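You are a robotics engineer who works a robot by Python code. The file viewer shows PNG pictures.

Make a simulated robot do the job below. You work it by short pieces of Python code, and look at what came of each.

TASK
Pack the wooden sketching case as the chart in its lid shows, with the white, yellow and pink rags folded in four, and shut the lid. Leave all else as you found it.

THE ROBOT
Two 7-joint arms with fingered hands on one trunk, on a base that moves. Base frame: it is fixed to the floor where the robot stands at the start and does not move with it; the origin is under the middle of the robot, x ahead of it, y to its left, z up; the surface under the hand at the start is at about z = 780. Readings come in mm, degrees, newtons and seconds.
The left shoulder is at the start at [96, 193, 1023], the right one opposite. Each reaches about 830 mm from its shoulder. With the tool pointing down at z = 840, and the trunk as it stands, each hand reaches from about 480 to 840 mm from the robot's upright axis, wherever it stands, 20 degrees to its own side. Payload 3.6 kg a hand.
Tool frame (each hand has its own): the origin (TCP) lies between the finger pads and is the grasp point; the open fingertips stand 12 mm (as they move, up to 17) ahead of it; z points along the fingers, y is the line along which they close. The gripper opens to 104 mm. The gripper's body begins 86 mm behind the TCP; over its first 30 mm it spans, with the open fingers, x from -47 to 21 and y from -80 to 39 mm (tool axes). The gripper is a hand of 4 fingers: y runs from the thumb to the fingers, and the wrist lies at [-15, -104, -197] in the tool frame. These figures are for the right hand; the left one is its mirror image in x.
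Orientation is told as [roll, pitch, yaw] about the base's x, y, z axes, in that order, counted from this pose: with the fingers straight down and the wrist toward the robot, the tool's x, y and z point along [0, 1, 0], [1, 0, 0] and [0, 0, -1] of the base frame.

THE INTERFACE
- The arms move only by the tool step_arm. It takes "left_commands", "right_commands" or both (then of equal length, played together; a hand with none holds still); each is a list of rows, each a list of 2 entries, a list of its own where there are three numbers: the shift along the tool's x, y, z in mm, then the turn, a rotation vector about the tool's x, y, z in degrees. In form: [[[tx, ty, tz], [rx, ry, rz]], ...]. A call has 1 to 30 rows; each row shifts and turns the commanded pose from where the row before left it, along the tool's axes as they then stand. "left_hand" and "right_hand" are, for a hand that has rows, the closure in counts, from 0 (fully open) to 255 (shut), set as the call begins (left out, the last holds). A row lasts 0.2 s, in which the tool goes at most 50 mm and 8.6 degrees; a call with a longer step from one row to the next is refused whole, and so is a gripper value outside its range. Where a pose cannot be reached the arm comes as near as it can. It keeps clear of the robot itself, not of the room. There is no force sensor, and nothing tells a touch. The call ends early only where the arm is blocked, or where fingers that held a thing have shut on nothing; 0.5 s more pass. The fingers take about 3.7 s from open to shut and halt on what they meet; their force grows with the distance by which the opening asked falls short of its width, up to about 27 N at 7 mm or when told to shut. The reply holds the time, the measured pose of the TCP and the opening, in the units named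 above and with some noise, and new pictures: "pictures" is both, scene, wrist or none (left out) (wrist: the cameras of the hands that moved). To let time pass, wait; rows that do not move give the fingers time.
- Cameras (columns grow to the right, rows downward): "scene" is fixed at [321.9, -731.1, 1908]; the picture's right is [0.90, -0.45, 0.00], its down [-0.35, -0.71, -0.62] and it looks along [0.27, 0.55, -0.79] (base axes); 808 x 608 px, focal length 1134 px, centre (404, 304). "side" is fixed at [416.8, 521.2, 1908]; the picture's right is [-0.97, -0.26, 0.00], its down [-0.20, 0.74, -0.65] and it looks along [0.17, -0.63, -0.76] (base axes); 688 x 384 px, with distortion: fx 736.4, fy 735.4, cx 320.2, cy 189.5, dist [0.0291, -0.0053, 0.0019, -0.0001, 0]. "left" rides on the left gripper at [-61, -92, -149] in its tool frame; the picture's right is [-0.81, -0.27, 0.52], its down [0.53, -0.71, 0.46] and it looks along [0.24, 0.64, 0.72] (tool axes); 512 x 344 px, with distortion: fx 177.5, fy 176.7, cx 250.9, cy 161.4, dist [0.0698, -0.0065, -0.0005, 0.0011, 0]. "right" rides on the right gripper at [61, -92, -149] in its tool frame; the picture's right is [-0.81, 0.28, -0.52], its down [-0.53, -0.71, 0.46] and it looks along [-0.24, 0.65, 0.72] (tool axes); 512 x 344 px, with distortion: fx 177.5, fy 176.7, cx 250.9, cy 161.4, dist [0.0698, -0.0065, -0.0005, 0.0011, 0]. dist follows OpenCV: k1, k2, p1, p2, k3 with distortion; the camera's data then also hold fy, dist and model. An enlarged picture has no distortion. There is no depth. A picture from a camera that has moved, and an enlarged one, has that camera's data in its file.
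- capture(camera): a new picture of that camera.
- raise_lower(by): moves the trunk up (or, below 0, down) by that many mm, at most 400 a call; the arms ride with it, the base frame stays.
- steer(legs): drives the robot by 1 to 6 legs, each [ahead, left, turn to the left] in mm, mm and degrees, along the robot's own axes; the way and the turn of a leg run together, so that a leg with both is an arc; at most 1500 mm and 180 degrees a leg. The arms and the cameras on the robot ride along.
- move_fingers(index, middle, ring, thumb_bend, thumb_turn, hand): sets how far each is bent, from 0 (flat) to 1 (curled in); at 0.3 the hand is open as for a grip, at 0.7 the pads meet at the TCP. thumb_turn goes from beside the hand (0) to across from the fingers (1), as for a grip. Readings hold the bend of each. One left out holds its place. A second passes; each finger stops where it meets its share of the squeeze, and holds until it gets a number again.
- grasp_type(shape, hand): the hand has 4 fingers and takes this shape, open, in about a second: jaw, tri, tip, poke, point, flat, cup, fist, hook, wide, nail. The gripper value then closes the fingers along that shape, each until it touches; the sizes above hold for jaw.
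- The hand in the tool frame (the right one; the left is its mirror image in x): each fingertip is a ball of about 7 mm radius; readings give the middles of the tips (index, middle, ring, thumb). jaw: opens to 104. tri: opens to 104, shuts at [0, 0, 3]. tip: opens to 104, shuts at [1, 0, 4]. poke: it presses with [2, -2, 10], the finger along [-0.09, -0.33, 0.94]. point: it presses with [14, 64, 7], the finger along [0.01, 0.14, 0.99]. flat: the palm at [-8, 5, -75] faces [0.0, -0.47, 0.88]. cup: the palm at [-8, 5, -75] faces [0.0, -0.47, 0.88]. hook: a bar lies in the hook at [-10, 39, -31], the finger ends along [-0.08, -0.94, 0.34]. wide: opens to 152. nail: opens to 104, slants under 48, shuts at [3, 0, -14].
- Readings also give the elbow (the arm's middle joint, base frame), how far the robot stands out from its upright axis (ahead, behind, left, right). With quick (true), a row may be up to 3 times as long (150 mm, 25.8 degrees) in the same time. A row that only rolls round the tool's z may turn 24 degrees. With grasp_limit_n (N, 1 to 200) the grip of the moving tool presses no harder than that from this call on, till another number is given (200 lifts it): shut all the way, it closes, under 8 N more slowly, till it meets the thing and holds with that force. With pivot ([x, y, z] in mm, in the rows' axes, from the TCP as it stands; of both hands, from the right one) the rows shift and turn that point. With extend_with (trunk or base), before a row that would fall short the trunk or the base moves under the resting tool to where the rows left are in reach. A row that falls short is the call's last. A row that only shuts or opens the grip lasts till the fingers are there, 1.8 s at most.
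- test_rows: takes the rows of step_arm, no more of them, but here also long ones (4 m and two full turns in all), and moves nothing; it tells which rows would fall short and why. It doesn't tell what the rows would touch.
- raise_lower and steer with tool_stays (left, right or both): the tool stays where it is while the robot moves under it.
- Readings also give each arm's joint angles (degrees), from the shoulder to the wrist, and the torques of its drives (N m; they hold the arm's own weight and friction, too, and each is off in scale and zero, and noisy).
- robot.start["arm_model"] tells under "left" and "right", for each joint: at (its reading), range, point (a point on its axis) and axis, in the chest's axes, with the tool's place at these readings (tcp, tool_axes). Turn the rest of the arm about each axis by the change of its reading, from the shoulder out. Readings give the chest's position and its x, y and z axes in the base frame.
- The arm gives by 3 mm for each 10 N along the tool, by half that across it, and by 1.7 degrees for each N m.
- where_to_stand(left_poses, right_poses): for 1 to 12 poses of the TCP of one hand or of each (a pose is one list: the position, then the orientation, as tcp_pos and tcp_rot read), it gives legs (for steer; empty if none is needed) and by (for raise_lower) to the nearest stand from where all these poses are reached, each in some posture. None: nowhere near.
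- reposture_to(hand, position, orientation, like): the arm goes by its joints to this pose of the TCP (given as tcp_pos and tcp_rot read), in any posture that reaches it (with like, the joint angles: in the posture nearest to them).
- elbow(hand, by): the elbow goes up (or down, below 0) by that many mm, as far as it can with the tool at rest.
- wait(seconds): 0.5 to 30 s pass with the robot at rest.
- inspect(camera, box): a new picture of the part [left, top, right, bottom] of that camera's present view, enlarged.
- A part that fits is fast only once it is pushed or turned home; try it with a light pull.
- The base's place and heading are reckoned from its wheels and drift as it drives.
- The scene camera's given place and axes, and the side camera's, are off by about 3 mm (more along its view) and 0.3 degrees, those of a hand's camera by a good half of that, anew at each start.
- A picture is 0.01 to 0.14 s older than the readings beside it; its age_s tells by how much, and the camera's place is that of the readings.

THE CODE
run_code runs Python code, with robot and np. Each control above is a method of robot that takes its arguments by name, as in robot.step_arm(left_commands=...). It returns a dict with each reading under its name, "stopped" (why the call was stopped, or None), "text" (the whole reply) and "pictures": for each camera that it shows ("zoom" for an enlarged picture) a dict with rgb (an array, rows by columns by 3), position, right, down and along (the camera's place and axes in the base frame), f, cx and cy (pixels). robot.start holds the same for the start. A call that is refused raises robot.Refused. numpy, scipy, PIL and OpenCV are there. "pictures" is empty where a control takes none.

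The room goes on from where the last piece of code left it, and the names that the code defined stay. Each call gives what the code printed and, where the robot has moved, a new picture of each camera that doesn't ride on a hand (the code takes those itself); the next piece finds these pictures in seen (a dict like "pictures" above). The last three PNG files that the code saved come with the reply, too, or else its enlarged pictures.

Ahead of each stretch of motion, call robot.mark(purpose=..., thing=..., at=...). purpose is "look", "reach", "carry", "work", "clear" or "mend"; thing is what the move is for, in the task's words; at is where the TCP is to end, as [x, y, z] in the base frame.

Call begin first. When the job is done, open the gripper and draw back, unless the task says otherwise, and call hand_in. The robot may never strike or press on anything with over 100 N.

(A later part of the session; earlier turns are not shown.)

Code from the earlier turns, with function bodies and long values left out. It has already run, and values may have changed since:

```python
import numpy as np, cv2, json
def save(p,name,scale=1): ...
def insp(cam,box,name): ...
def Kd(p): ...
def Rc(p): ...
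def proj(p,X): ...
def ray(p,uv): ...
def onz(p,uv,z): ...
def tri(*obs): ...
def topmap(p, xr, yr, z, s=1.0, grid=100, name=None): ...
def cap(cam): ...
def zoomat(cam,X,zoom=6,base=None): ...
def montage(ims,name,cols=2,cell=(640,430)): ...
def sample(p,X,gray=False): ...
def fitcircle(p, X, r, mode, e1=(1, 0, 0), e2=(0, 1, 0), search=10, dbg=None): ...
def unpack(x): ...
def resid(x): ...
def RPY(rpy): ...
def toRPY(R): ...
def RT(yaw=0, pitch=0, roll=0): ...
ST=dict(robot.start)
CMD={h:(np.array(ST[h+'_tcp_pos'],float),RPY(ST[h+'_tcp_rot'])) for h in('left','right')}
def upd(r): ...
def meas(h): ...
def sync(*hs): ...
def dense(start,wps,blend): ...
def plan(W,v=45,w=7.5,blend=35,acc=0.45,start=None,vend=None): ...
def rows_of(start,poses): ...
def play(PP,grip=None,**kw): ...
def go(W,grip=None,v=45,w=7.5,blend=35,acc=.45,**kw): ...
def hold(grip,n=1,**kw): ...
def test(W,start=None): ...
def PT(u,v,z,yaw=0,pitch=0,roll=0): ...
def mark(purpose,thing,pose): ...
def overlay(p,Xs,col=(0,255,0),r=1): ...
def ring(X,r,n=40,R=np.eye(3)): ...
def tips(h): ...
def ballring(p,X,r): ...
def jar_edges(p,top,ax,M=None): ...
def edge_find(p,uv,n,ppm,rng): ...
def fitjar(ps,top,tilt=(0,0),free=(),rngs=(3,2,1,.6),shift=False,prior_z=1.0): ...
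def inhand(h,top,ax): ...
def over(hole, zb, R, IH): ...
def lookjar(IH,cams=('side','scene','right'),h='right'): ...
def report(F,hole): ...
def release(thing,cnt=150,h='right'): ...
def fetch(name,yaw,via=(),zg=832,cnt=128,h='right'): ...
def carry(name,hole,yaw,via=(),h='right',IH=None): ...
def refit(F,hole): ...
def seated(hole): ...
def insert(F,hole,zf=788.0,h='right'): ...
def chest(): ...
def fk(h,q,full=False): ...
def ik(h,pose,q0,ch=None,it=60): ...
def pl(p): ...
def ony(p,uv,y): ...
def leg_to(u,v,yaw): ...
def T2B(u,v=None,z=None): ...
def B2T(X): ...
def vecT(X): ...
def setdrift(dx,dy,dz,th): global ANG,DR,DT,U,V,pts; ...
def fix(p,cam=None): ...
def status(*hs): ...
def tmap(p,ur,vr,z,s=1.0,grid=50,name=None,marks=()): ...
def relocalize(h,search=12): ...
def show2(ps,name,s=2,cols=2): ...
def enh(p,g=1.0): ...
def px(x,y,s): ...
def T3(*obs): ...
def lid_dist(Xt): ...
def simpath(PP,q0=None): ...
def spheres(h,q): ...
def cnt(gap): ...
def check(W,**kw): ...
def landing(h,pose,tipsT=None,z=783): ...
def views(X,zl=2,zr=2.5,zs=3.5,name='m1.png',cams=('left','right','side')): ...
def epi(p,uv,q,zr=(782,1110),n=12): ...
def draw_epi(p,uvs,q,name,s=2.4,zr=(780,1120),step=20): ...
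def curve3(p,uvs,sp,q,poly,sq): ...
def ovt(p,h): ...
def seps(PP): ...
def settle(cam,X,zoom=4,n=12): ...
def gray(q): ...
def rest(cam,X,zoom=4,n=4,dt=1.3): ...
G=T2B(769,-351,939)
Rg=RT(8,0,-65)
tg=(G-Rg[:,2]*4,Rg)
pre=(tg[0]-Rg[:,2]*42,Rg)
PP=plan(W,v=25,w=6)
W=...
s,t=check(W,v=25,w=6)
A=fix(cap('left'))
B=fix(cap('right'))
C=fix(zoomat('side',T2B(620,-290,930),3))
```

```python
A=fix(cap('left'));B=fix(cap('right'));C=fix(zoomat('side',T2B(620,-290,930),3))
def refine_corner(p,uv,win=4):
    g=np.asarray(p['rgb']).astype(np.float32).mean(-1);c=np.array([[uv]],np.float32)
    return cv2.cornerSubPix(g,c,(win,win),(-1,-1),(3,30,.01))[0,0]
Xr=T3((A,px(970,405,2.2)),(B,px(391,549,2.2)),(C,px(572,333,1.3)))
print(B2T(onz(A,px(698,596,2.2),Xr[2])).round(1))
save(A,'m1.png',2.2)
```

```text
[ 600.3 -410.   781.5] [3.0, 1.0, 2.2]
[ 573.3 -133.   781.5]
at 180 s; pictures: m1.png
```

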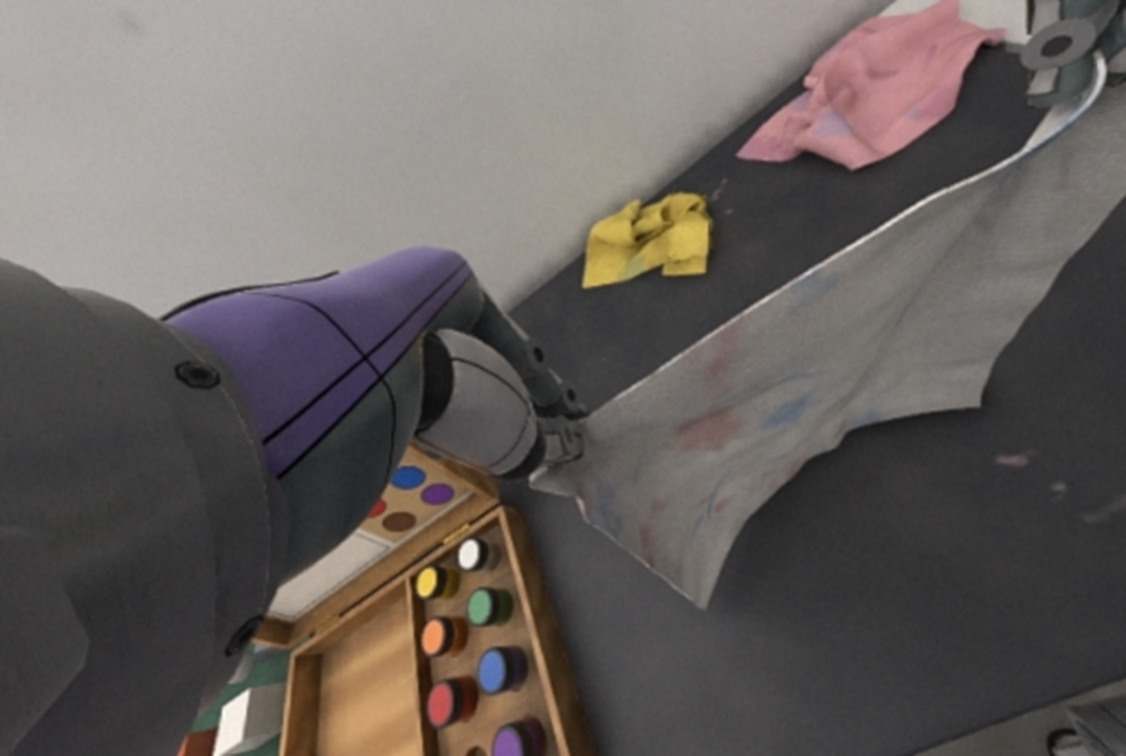

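```python
T3((A,px(980,407,2.2)),(B,refine_corner(B,px(391,549,2.2),6)))
def both(pts_,vl,vr,yaw=5):
    return {'left':[PT(u,vl,z,-yaw,pit) for u,z,pit in pts_],'right':[PT(u,vr,z,yaw,pit) for u,z,pit in pts_]}
W=both([(680,1035,0),(770,965,0),(835,915,0)],-177,-403)
s,t=check(W,v=22);assert t.startswith('every') and 'short' not in t and s['arms']>20 and s['lid']>15
mark('work','white rag',W['left'][-1])
go(W,v=22);status()
A=fix(cap('left'));B=fix(cap('right'));C=fix(zoomat('side',T2B(700,-290,790),3))
montage([tmap(p,(550,900),(-500,-80),783,1.6) for p in(A,B,C)],'m1.png',cell=(672,560))
montage([A,B],'m2.png',cell=(768,516))
```

```text
[ 596.6 -406.9  790.9] [0.2, 0.2]
{'ik': 0, 'lid': 84, 'arms': 75, 'wall': 184, 'q': {'left': array([136.,  36., -86.,  95.,  68., -77.,  56.]), 'right': array([-21., 144.,  60.,  97.,  83., -56.,  59.])}, 'elb': {'left': array([ 564.,   78., 1067.]), 'right': array([ 533., -632., 1154.])}} every row is in reach
left T [ 835.5 -177.9  914.6] rpy [ 0.  0. -5.] err [ 0.5 -0.9 -0.4] [ 0.  0. -0.] gap 0.0 q [135.2, 35.9, -85.8, 95.0, 67.4, -77.0, 56.0] elb [ 565.   77. 1065.]
right T [ 834.8 -404.1  914.5] rpy [-0.3  0.2  4.8] err [-0.2 -1.1 -0.5] [-0.2  0.3 -0.2] gap 0.0 q [-20.7, 143.7, 60.4, 96.4, 83.5, -56.4, 58.6] elb [ 532. -632. 1154.]
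t 183.1 stopped None
at 184 s; pictures: scene, side, m1.png, m2.png
```

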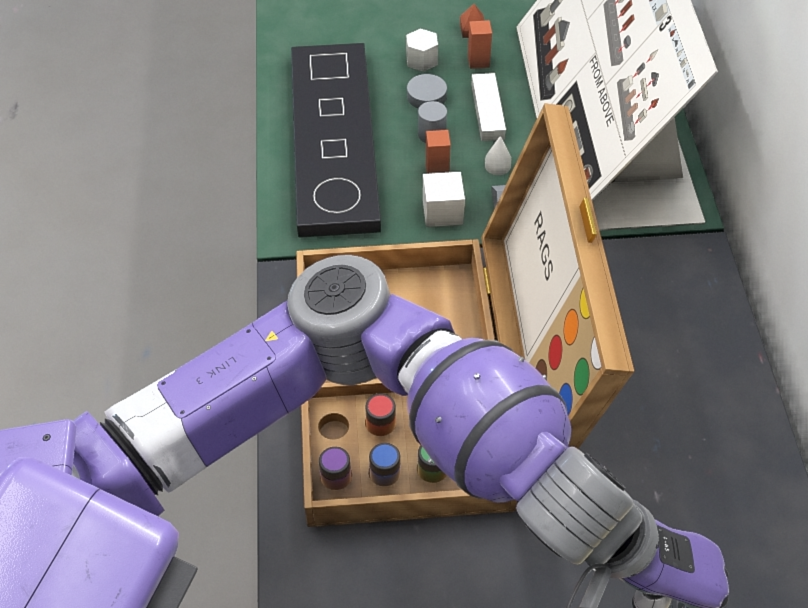

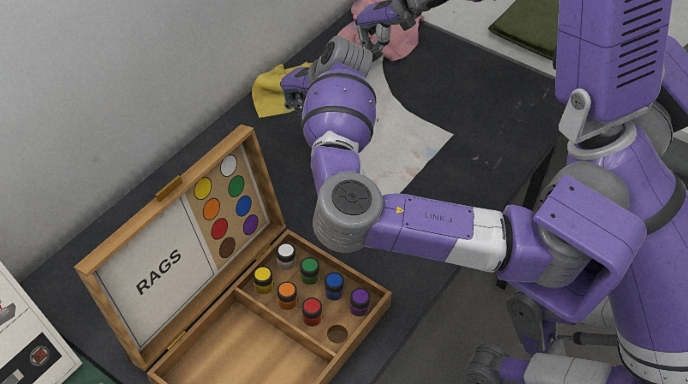

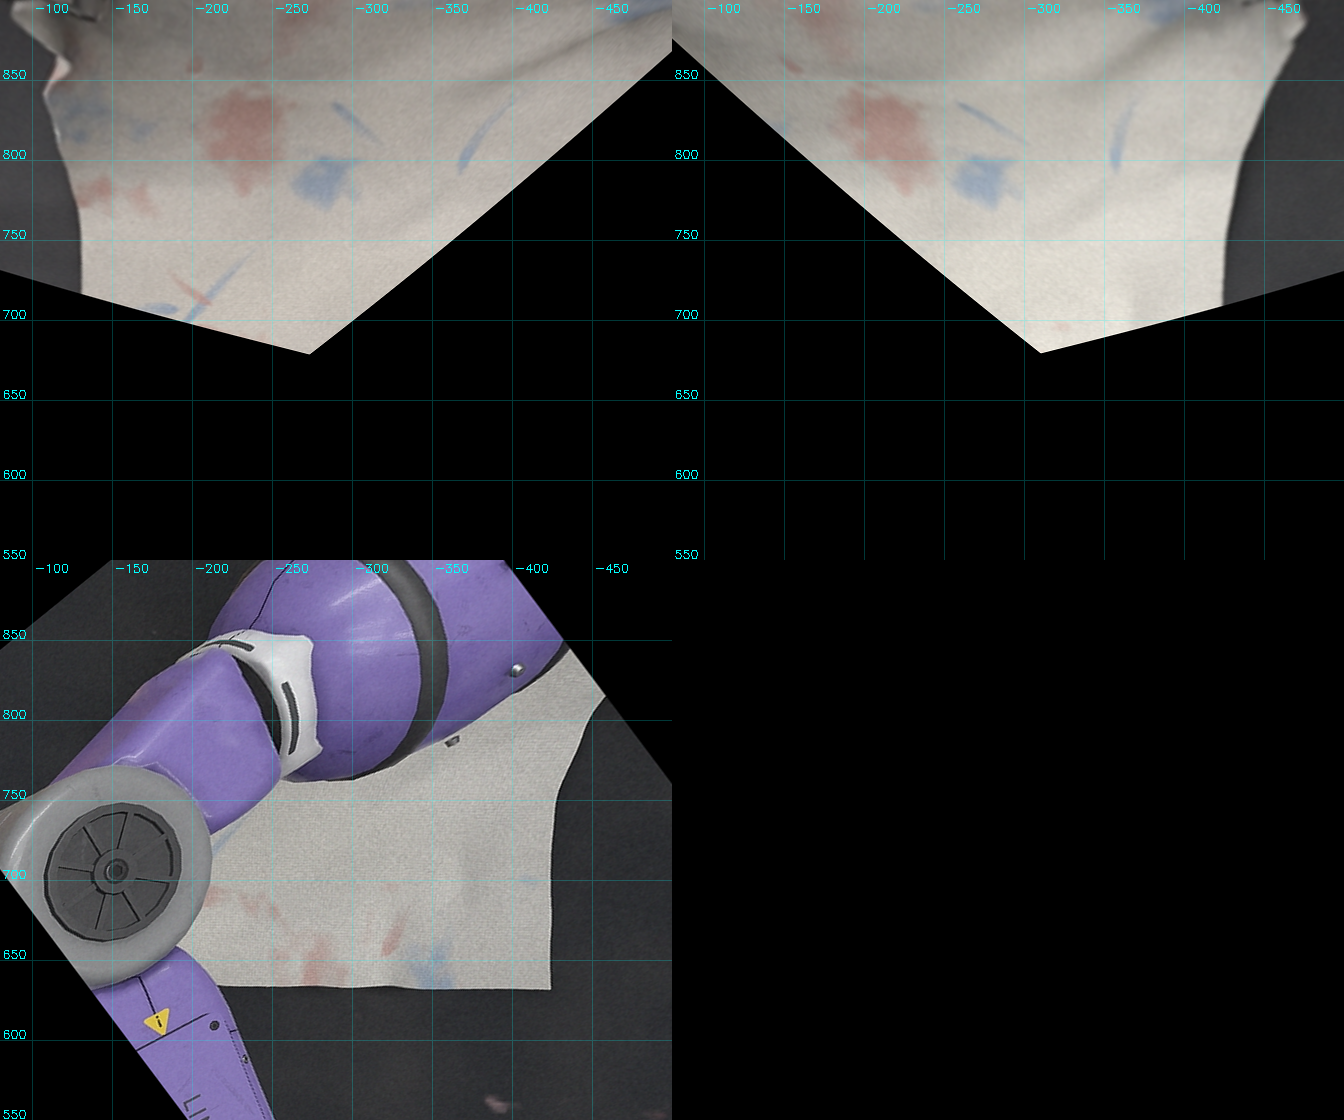

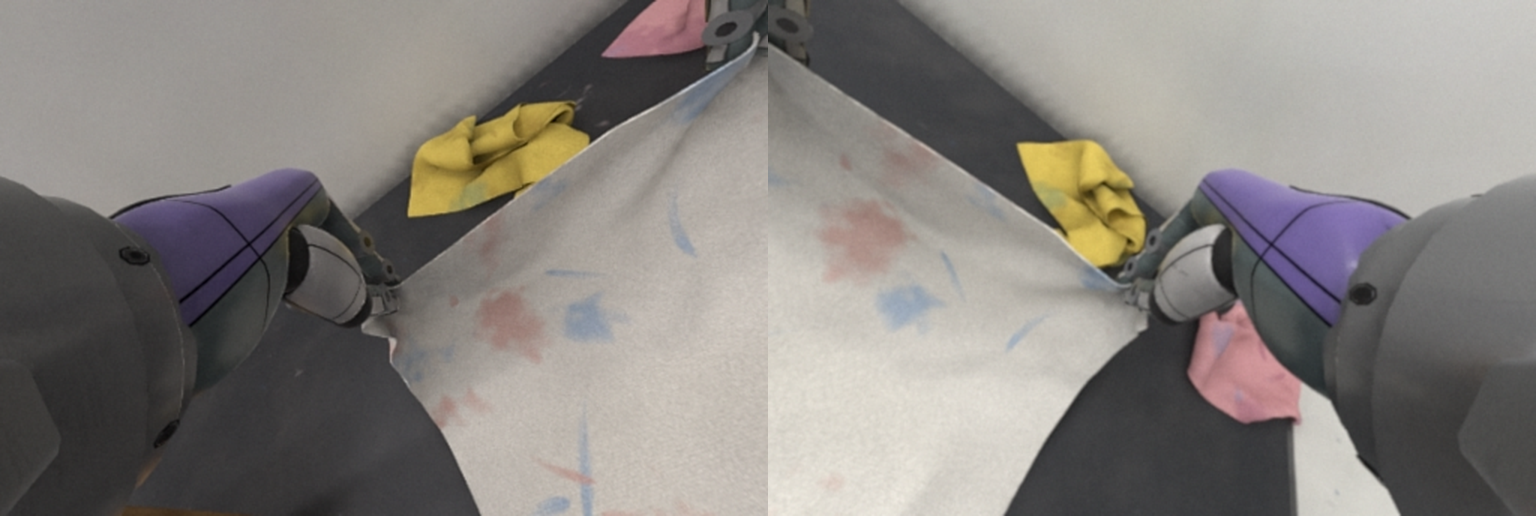

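```python
W=both([(785,900,-5),(700,850,-10),(656,812,-12)],-177,-403)
s,t=check(W,v=20);assert t.startswith('every') and 'short' not in t and s['arms']>20 and s['lid']>15
mark('work','white rag',W['left'][-1])
go(W,v=20);status()
A=fix(zoomat('left',T2B(660,-190,790),1.6));B=fix(zoomat('right',T2B(660,-390,790),1.6));C=fix(zoomat('side',T2B(700,-290,790),3.5))
montage([tmap(p,(570,850),(-480,-80),785,1.7) for p in(A,B,C)]+[C],'m1.png',cell=(680,476))
montage([A,B],'m2.png',cell=(768,516))
```

```text
{'ik': np.float64(23.5), 'lid': 86, 'arms': 70, 'wall': 189, 'q': {'left': array([116.,  48., -88., 142.,  35., -91.,  87.]), 'right': array([-24., 132.,  50., 142.,  39., -68., 104.])}, 'elb': {'left': array([523., 132., 983.]), 'right': array([ 508., -684., 1116.])}} left hand would fall short: row 12, 13 (row 12: joint 4 at its end (1 is at the shoulder); short by 12.0 mm and 1.0 degrees; the last pose is in reach with the trunk moved by 50.0 mm; with extend_with the robot looks for a place from which the rows are in reac | right hand would fall short: row 11, 12, 13 (row 11: joint 4 at its end (1 is at the shoulder); short by 9.0 mm and 0.0 degrees; the last pose is in reach with the trunk moved by 50.0 mm; with extend_with the robot looks for a place from which the rows are in 
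Traceback (most recent call last):
  File "code72", line 3, in <module>
    s,t=check(W,v=20);assert t.startswith('every') and 'short' not in t and s['arms']>20 and s['lid']>15
                             ^^^^^^^^^^^^^^^^^^^^^^^^^^^^^^^^^^^^^^^^^^^^^^^^^^^^^^^^^^^^^^^^^^^^^^^^^^^
AssertionError
at 184 s; pictures: scene, side
```

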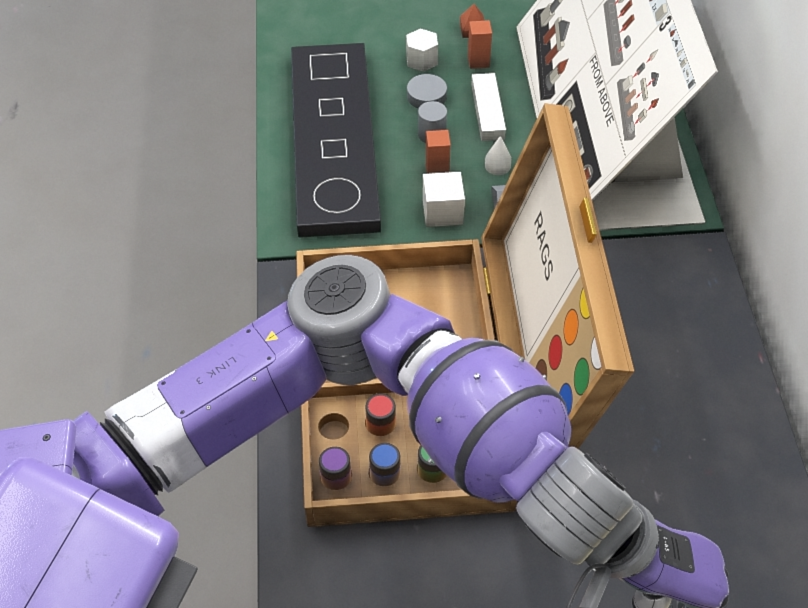

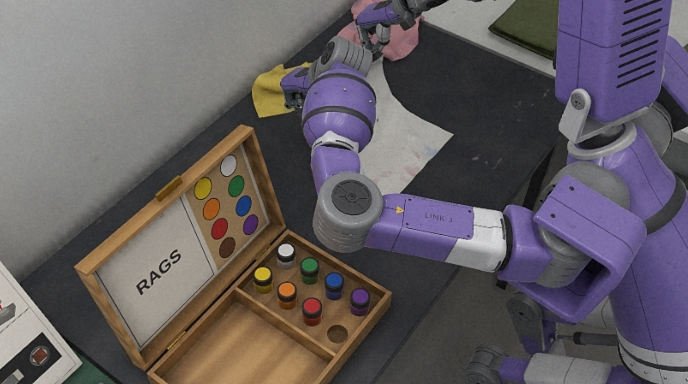

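```python
W=both([(785,900,-2),(700,850,-3),(656,812,-3)],-177,-403)
s,t=check(W,v=20);assert t.startswith('every') and 'short' not in t and s['arms']>20 and s['lid']>15
mark('work','white rag',W['left'][-1])
go(W,v=20);status()
A=fix(zoomat('left',T2B(660,-190,790),1.6));B=fix(zoomat('right',T2B(660,-390,790),1.6));C=fix(zoomat('side',T2B(700,-290,790),3.5))
montage([tmap(p,(570,850),(-480,-80),785,1.7) for p in(A,B,C)]+[C],'m1.png',cell=(680,476))
montage([A,B],'m2.png',cell=(768,516))
```

```text
{'ik': np.float64(3.0), 'lid': 86, 'arms': 77, 'wall': 189, 'q': {'left': array([126.,  50., -94., 141.,  46., -86.,  89.]), 'right': array([-23., 131.,  52., 142.,  48., -66.,  99.])}, 'elb': {'left': array([ 522.,  136., 1017.]), 'right': array([ 501., -689., 1120.])}} every row is in reach
left T [ 656.1 -178.   811.9] rpy [-0.2 -3.  -5. ] err [ 0.1 -1.  -0.1] [-0.2  0.1 -0. ] gap 0.0 q [126.3, 49.4, -94.3, 141.2, 46.2, -85.7, 89.3] elb [ 522.  136. 1019.]
right T [ 656.4 -403.1  811.6] rpy [-0.1 -3.1  5.2] err [ 0.4 -0.1 -0.4] [-0.1 -0.1  0.2] gap 0.0 q [-22.9, 130.5, 51.9, 142.9, 47.0, -67.1, 99.8] elb [ 500. -690. 1118.]
t 187.0 stopped None
at 187 s; pictures: scene, side, m1.png, m2.png
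```

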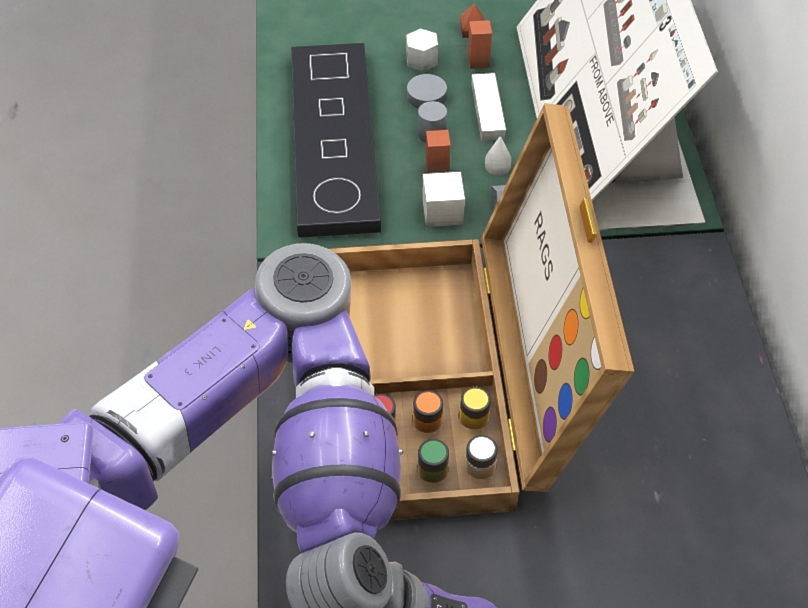

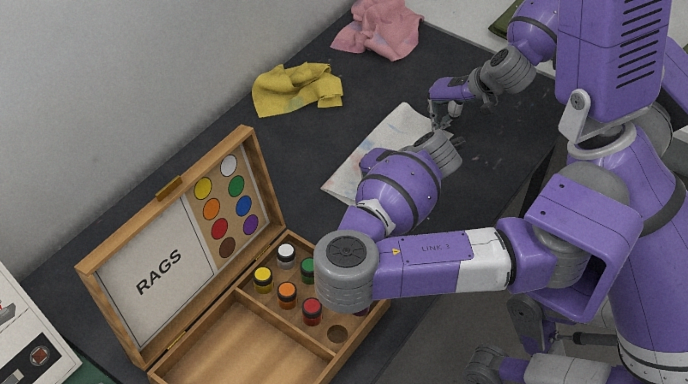

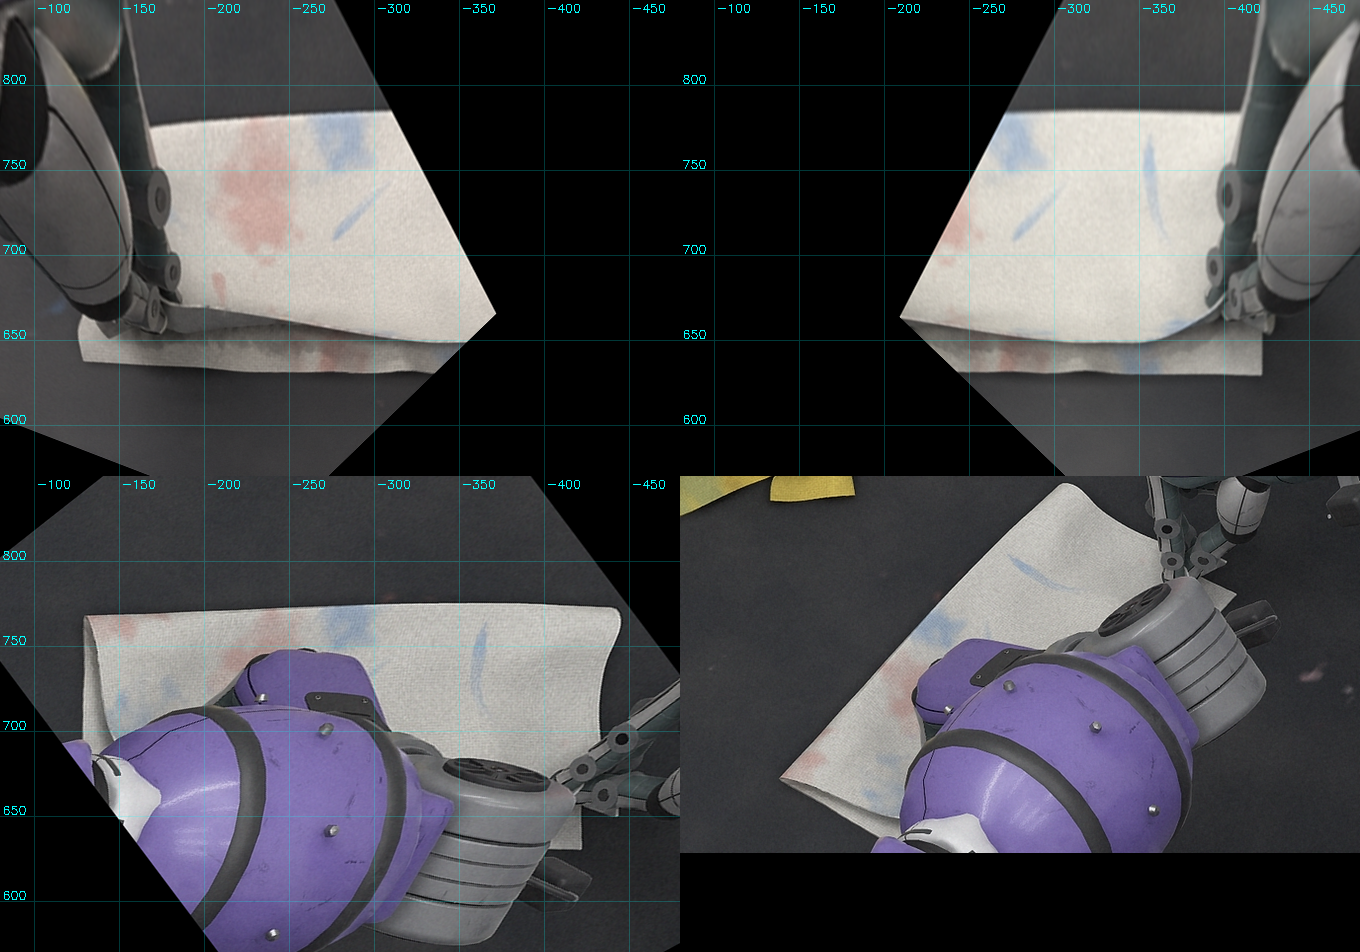

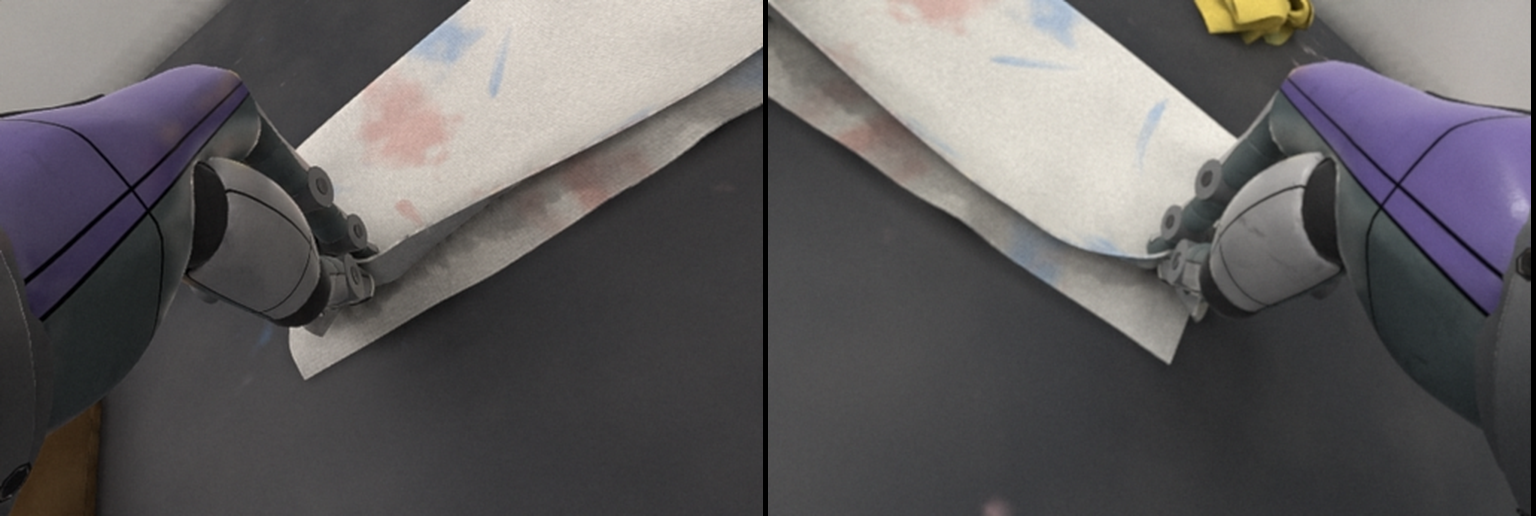

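```python
W={'left':[PT(653,-173,802,-5,-1)],'right':[PT(649,-400,802,5,0)]}
s,t=check(W,v=8);assert t.startswith('every') and 'short' not in t
go(W,v=8)
mark('clear','white rag',T2B(650,-173,870))
hold({'left':cnt(38),'right':cnt(38)})
A=fix(zoomat('left',T2B(660,-190,790),1.6));B=fix(zoomat('right',T2B(660,-390,790),1.6));C=fix(zoomat('side',T2B(700,-290,790),3.5))
montage([tmap(p,(570,850),(-480,-80),785,1.7) for p in(A,B,C)]+[C],'m1.png',cell=(680,476))
montage([A,B],'m2.png',cell=(768,516));status()
```

```text
{'ik': np.float64(2.7), 'lid': 157, 'arms': 77, 'wall': 364, 'q': {'left': array([126.,  50., -95., 141.,  47., -85.,  88.]), 'right': array([-24., 132.,  52., 142.,  50., -66., 100.])}, 'elb': {'left': array([ 519.,  139., 1015.]), 'right': array([ 505., -685., 1118.])}} every row is in reach
left T [ 653.  -174.3  801.7] rpy [-0.2 -1.3 -4.9] err [ 0.  -1.3 -0.3] [-0.3 -0.2  0.1] gap 37.4 q [125.2, 50.1, -94.7, 140.7, 46.4, -84.8, 88.6] elb [ 520.  138. 1014.]
right T [ 649.2 -401.   802. ] rpy [-0.1 -0.   5.2] err [ 0.2 -1.   0. ] [-0.1  0.   0.2] gap 39.8 q [-23.6, 131.6, 51.6, 142.0, 49.7, -66.2, 99.2] elb [ 505. -686. 1118.]
t 189.3 stopped None
at 189 s; pictures: scene, side, m1.png, m2.png
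```

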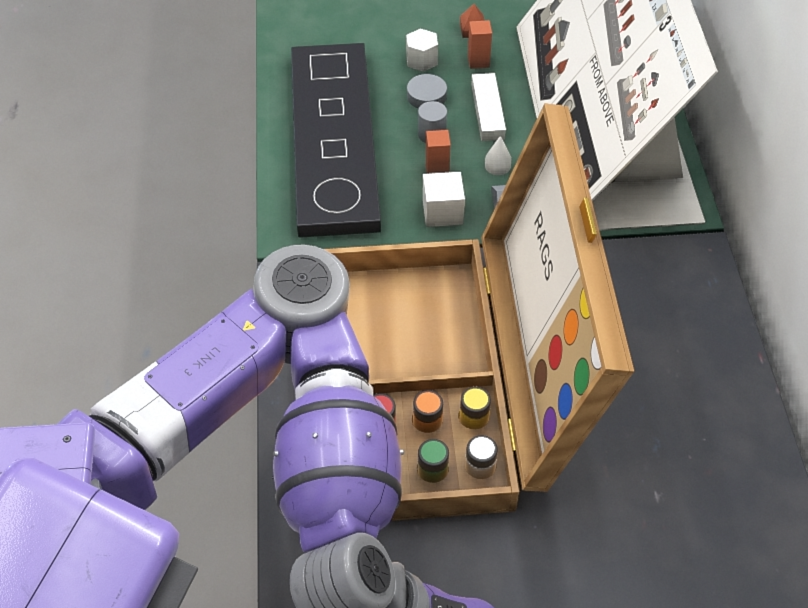

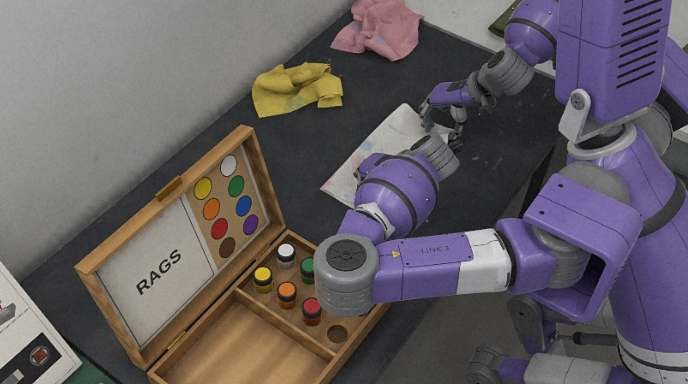

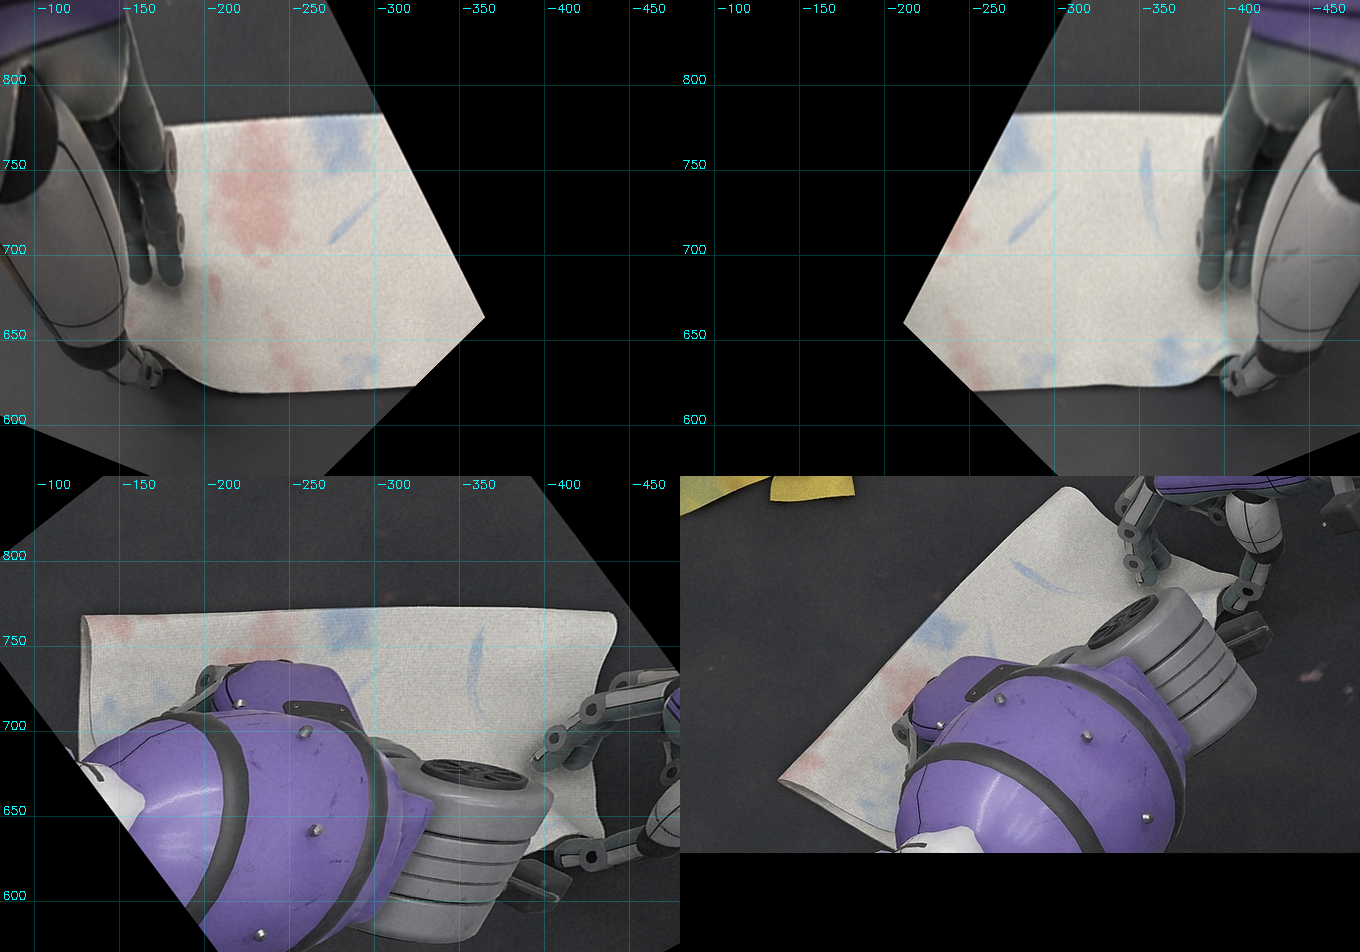

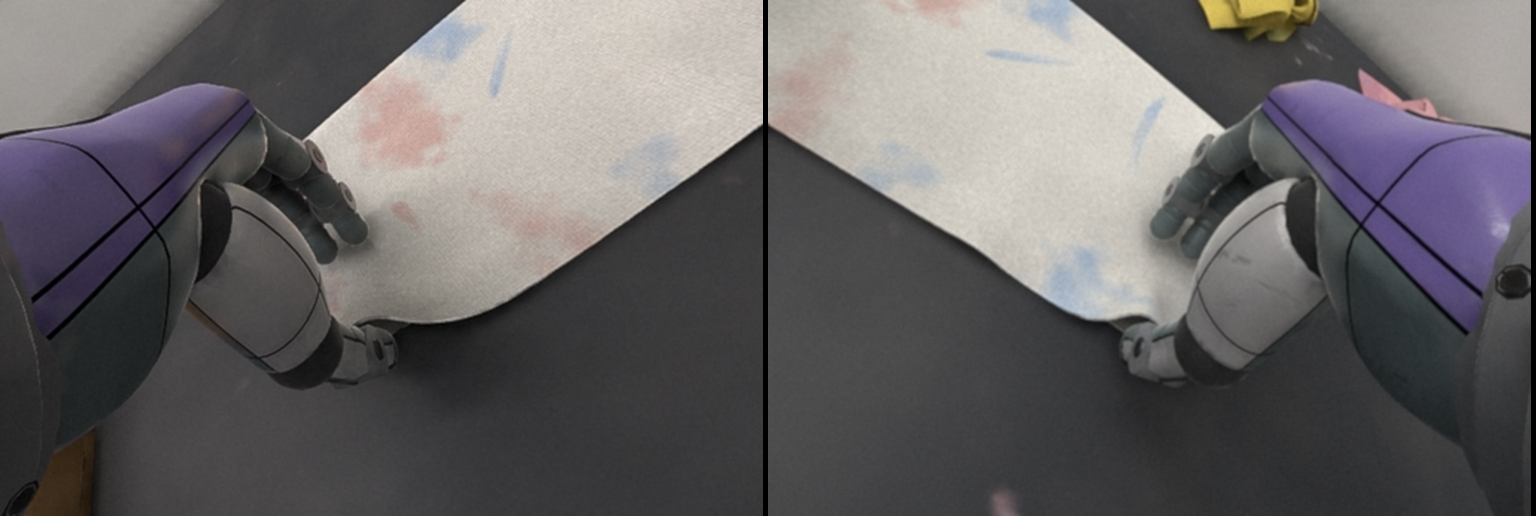

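```python
hold({'left':cnt(56),'right':cnt(56)})
W={'left':[PT(651,-174,850,-8,2),PT(690,-290,880,-50,2),PT(700,-405,850,-90,4)],
   'right':[PT(648,-403,850,5,2),PT(665,-520,890,10,0,5),PT(690,-600,900,15,0,15)]}
s,t=check(W,v=[20,35,30]);assert t.startswith('every') and 'short' not in t and s['arms']>20
mark('reach','white rag',T2B(700,-410,795))
go(W,{'left':cnt(46)},v=[20,35,30]);status()
A=fix(zoomat('left',T2B(700,-380,790),1.2));B=fix(zoomat('right',T2B(700,-350,790),1.8));C=fix(zoomat('side',T2B(700,-290,790),3.5))
montage([tmap(p,(570,850),(-480,-80),785,1.7) for p in(A,B,C)]+[C],'m1.png',cell=(680,476))
montage([A,B],'m2.png',cell=(768,516))
```

```text
{'ik': 0, 'lid': 120, 'arms': 78, 'wall': 309, 'q': {'left': array([126.,  12., -84.,  86.,  99., -64., -17.]), 'right': array([ -2.,  92.,  50., 112., 103., -61.,  13.])}, 'elb': {'left': array([ 610.,  -47., 1023.]), 'right': array([ 335., -779., 1035.])}} every row is in reach
left T [ 699.1 -405.9  849.9] rpy [ -0.1   4.  -90. ] err [-0.9 -0.9 -0.1] [ 0.   0.1 -0. ] gap 46.4 q [125.7, 11.6, -83.1, 86.4, 98.1, -64.9, -17.2] elb [ 610.  -48. 1021.]
right T [ 690.3 -600.9  900. ] rpy [14.8 -0.1 14.9] err [ 0.3 -0.9  0. ] [-0.2 -0.1 -0.1] gap 55.4 q [-2.6, 91.6, 50.3, 112.3, 102.3, -60.7, 12.9] elb [ 335. -780. 1035.]
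t 193.6 stopped None
at 194 s; pictures: scene, side, m1.png, m2.png
```

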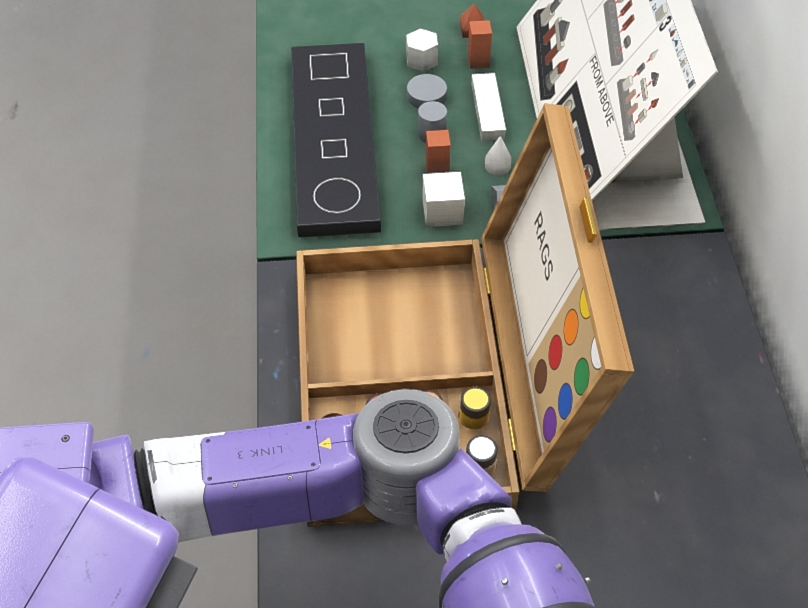

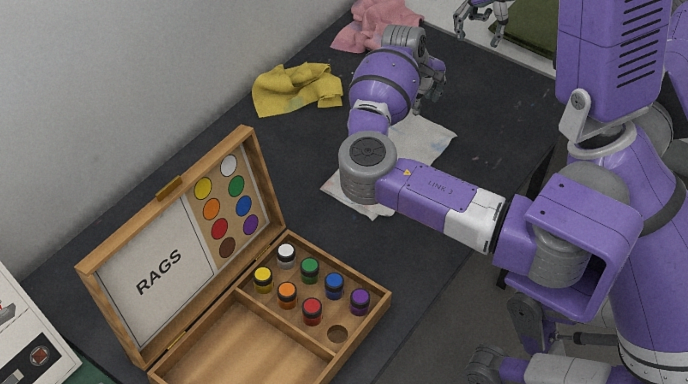

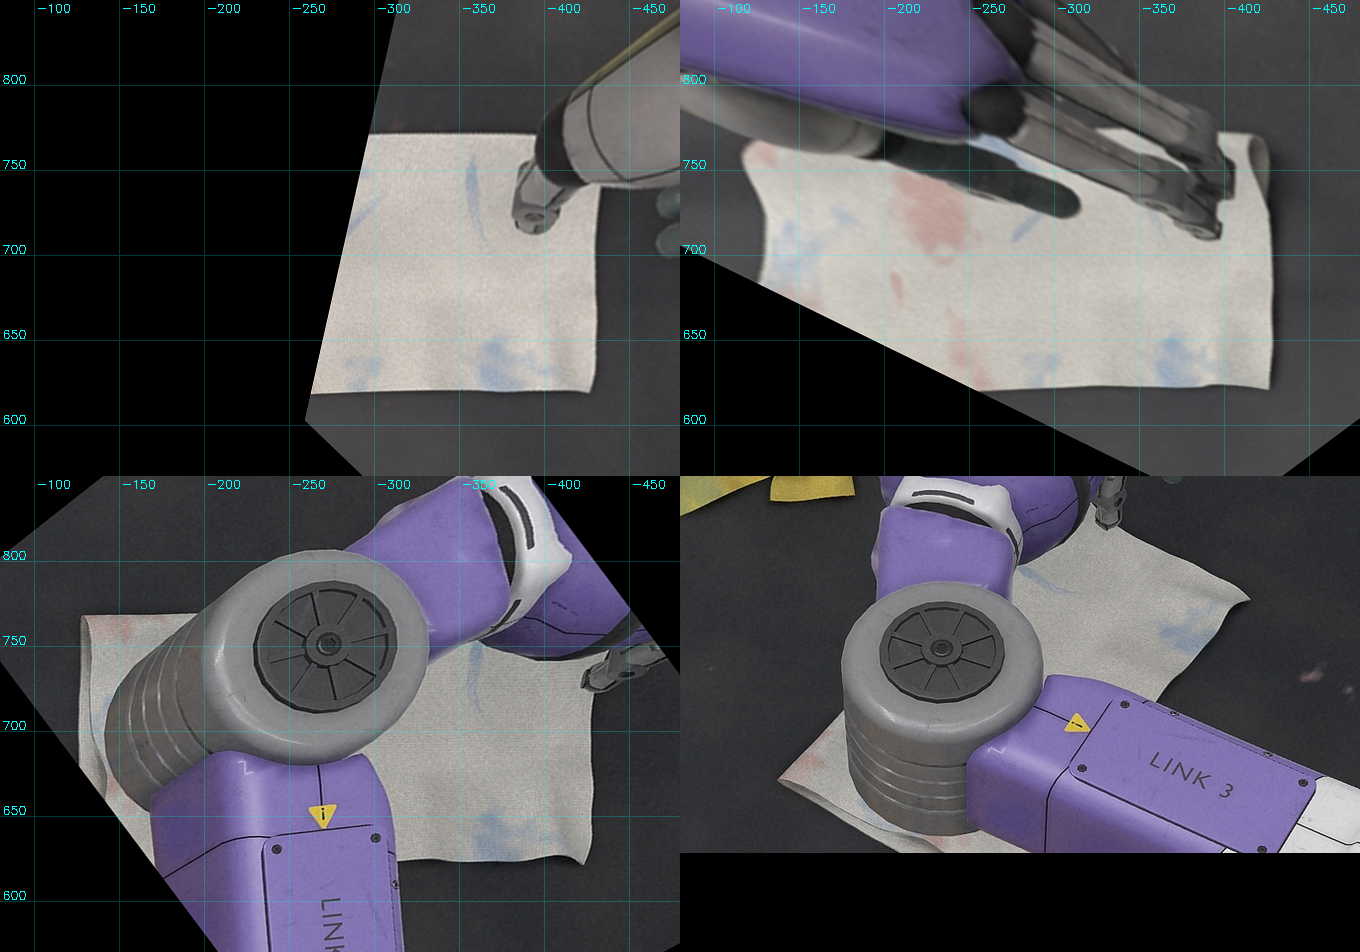

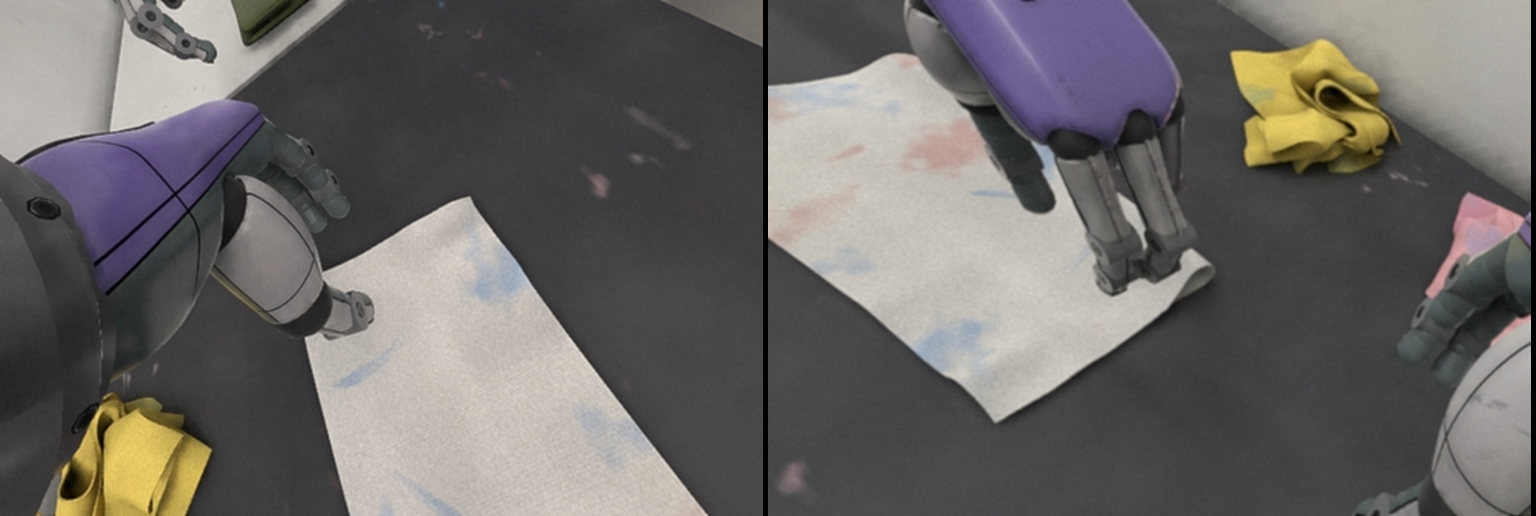

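```python
def pinch(h,side,gap,frac=1.0):
    # shut while one side stands still: side=-1 thumb stays, +1 fingers stay
    p,R=CMD[h];y=R[:,1].copy();y[2]=0;y/=np.linalg.norm(y);d=gap/2*frac;n=int(np.ceil(gap/28/.2))
    poses=[(p+y*side*d*min(1,(i+1.5)/n),R) for i in range(n+1)]
    play({h:poses},{h:255},grasp_limit_n=200)
go({'left':[PT(692,-408,812,-90,2),PT(692,-408,792.5,-90,2)]},v=[20,10],blend=6);status('left');print(B2T(tips('left')).round(1))
B0=fix(zoomat('right',T2B(692,-410,790),4.5))
pinch('left',-1,46);status('left');print(ST['left_fingertips'])
A=fix(zoomat('left',CMD['left'][0],3));B=fix(zoomat('right',T2B(692,-410,790),4.5))
montage([B0,B,A],'m1.png',cell=(700,470))
```

```text
left T [ 691.7 -408.6  793.2] rpy [ -0.2   2.1 -90. ] err [-0.3 -0.6  0.7] [ 0.2  0.2 -0. ] gap 46.4 q [119.9, 13.0, -86.5, 88.9, 93.3, -58.3, -17.3] elb [607. -41. 988.]
t 195.0 stopped None
[[ 682.5 -438.   788.4]
 [ 701.2 -438.9  788.5]
 [ 716.4 -403.6  848.9]
 [ 692.3 -377.4  791.7]]
left T [ 691.7 -385.6  793.7] rpy [  0.    2.1 -90. ] err [-0.3 -0.6  1.2] [ 0.1 -0.  -0. ] gap 0.0 q [119.5, 17.0, -85.9, 92.2, 93.5, -58.8, -18.1] elb [603. -19. 987.]
t 197.5 stopped None
[[-8.6, 2.4, 4.4], [8.4, 2.8, 4.6], [24.9, -6.7, -58.0], [-0.5, -9.1, 4.7]]
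at 198 s; pictures: scene, side, m1.png
```

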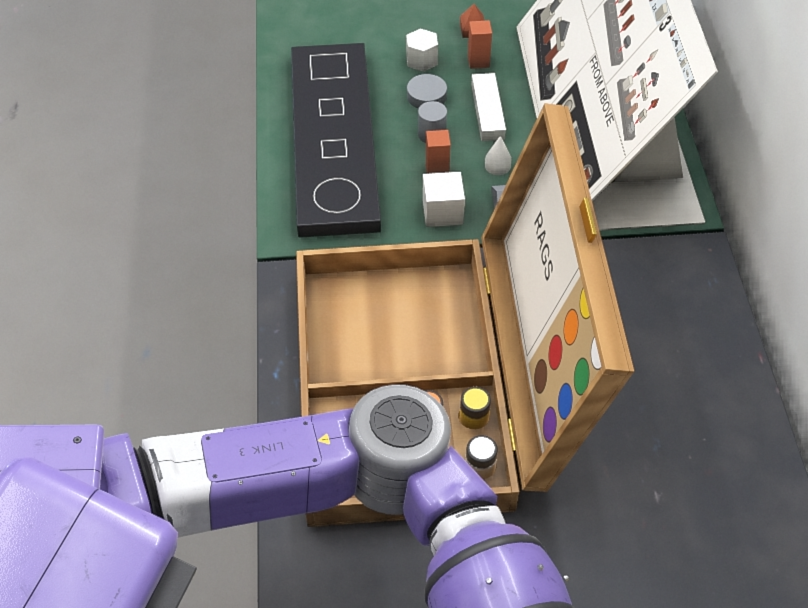

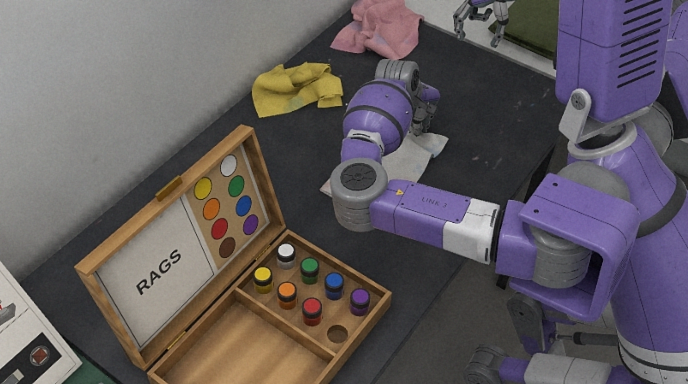

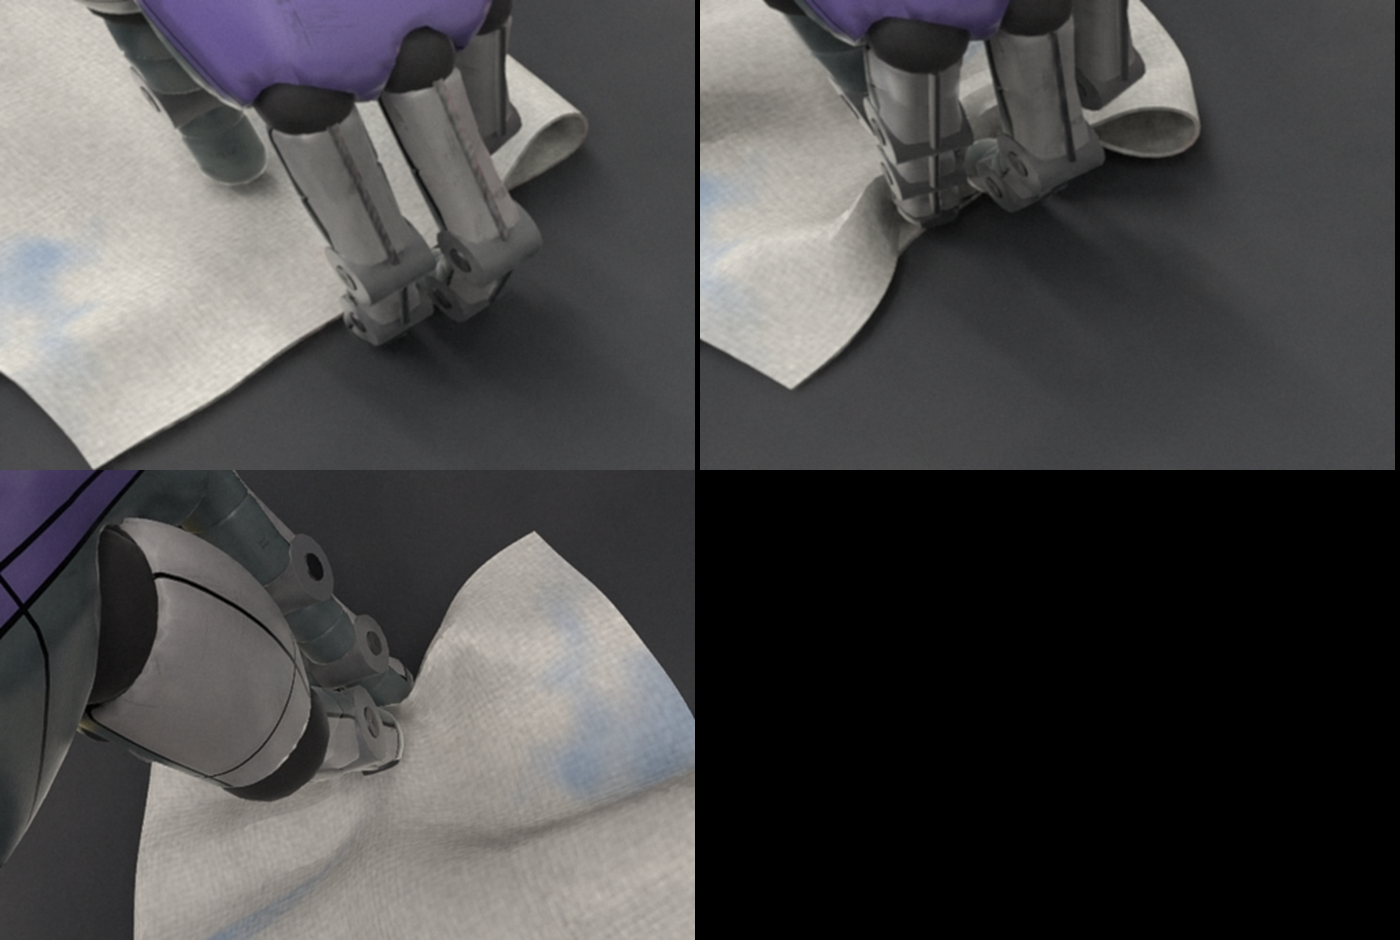

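```python
mark('work','white rag',T2B(692,-375,815))
go({'left':[PT(692,-378,815,-90,0)]},v=10);status('left');print(ST['left_fingertips'])
A=fix(zoomat('left',CMD['left'][0],2.5));B=fix(zoomat('right',T2B(692,-400,795),4))
montage([B,A],'m1.png',cell=(700,470))
```

```text
left T [ 691.7 -378.5  815.1] rpy [  0.1   0.1 -90.1] err [-0.3 -0.5  0.1] [ 0.1 -0.1 -0.1] gap 0.0 q [120.1, 19.4, -83.5, 94.4, 95.0, -59.3, -18.6] elb [601.  -6. 991.]
t 199.0 stopped None
[[-9.2, 1.6, 4.4], [8.4, 2.8, 4.6], [25.9, -3.3, -66.4], [0.4, -8.0, 4.4]]
at 199 s; pictures: scene, side, m1.png
```

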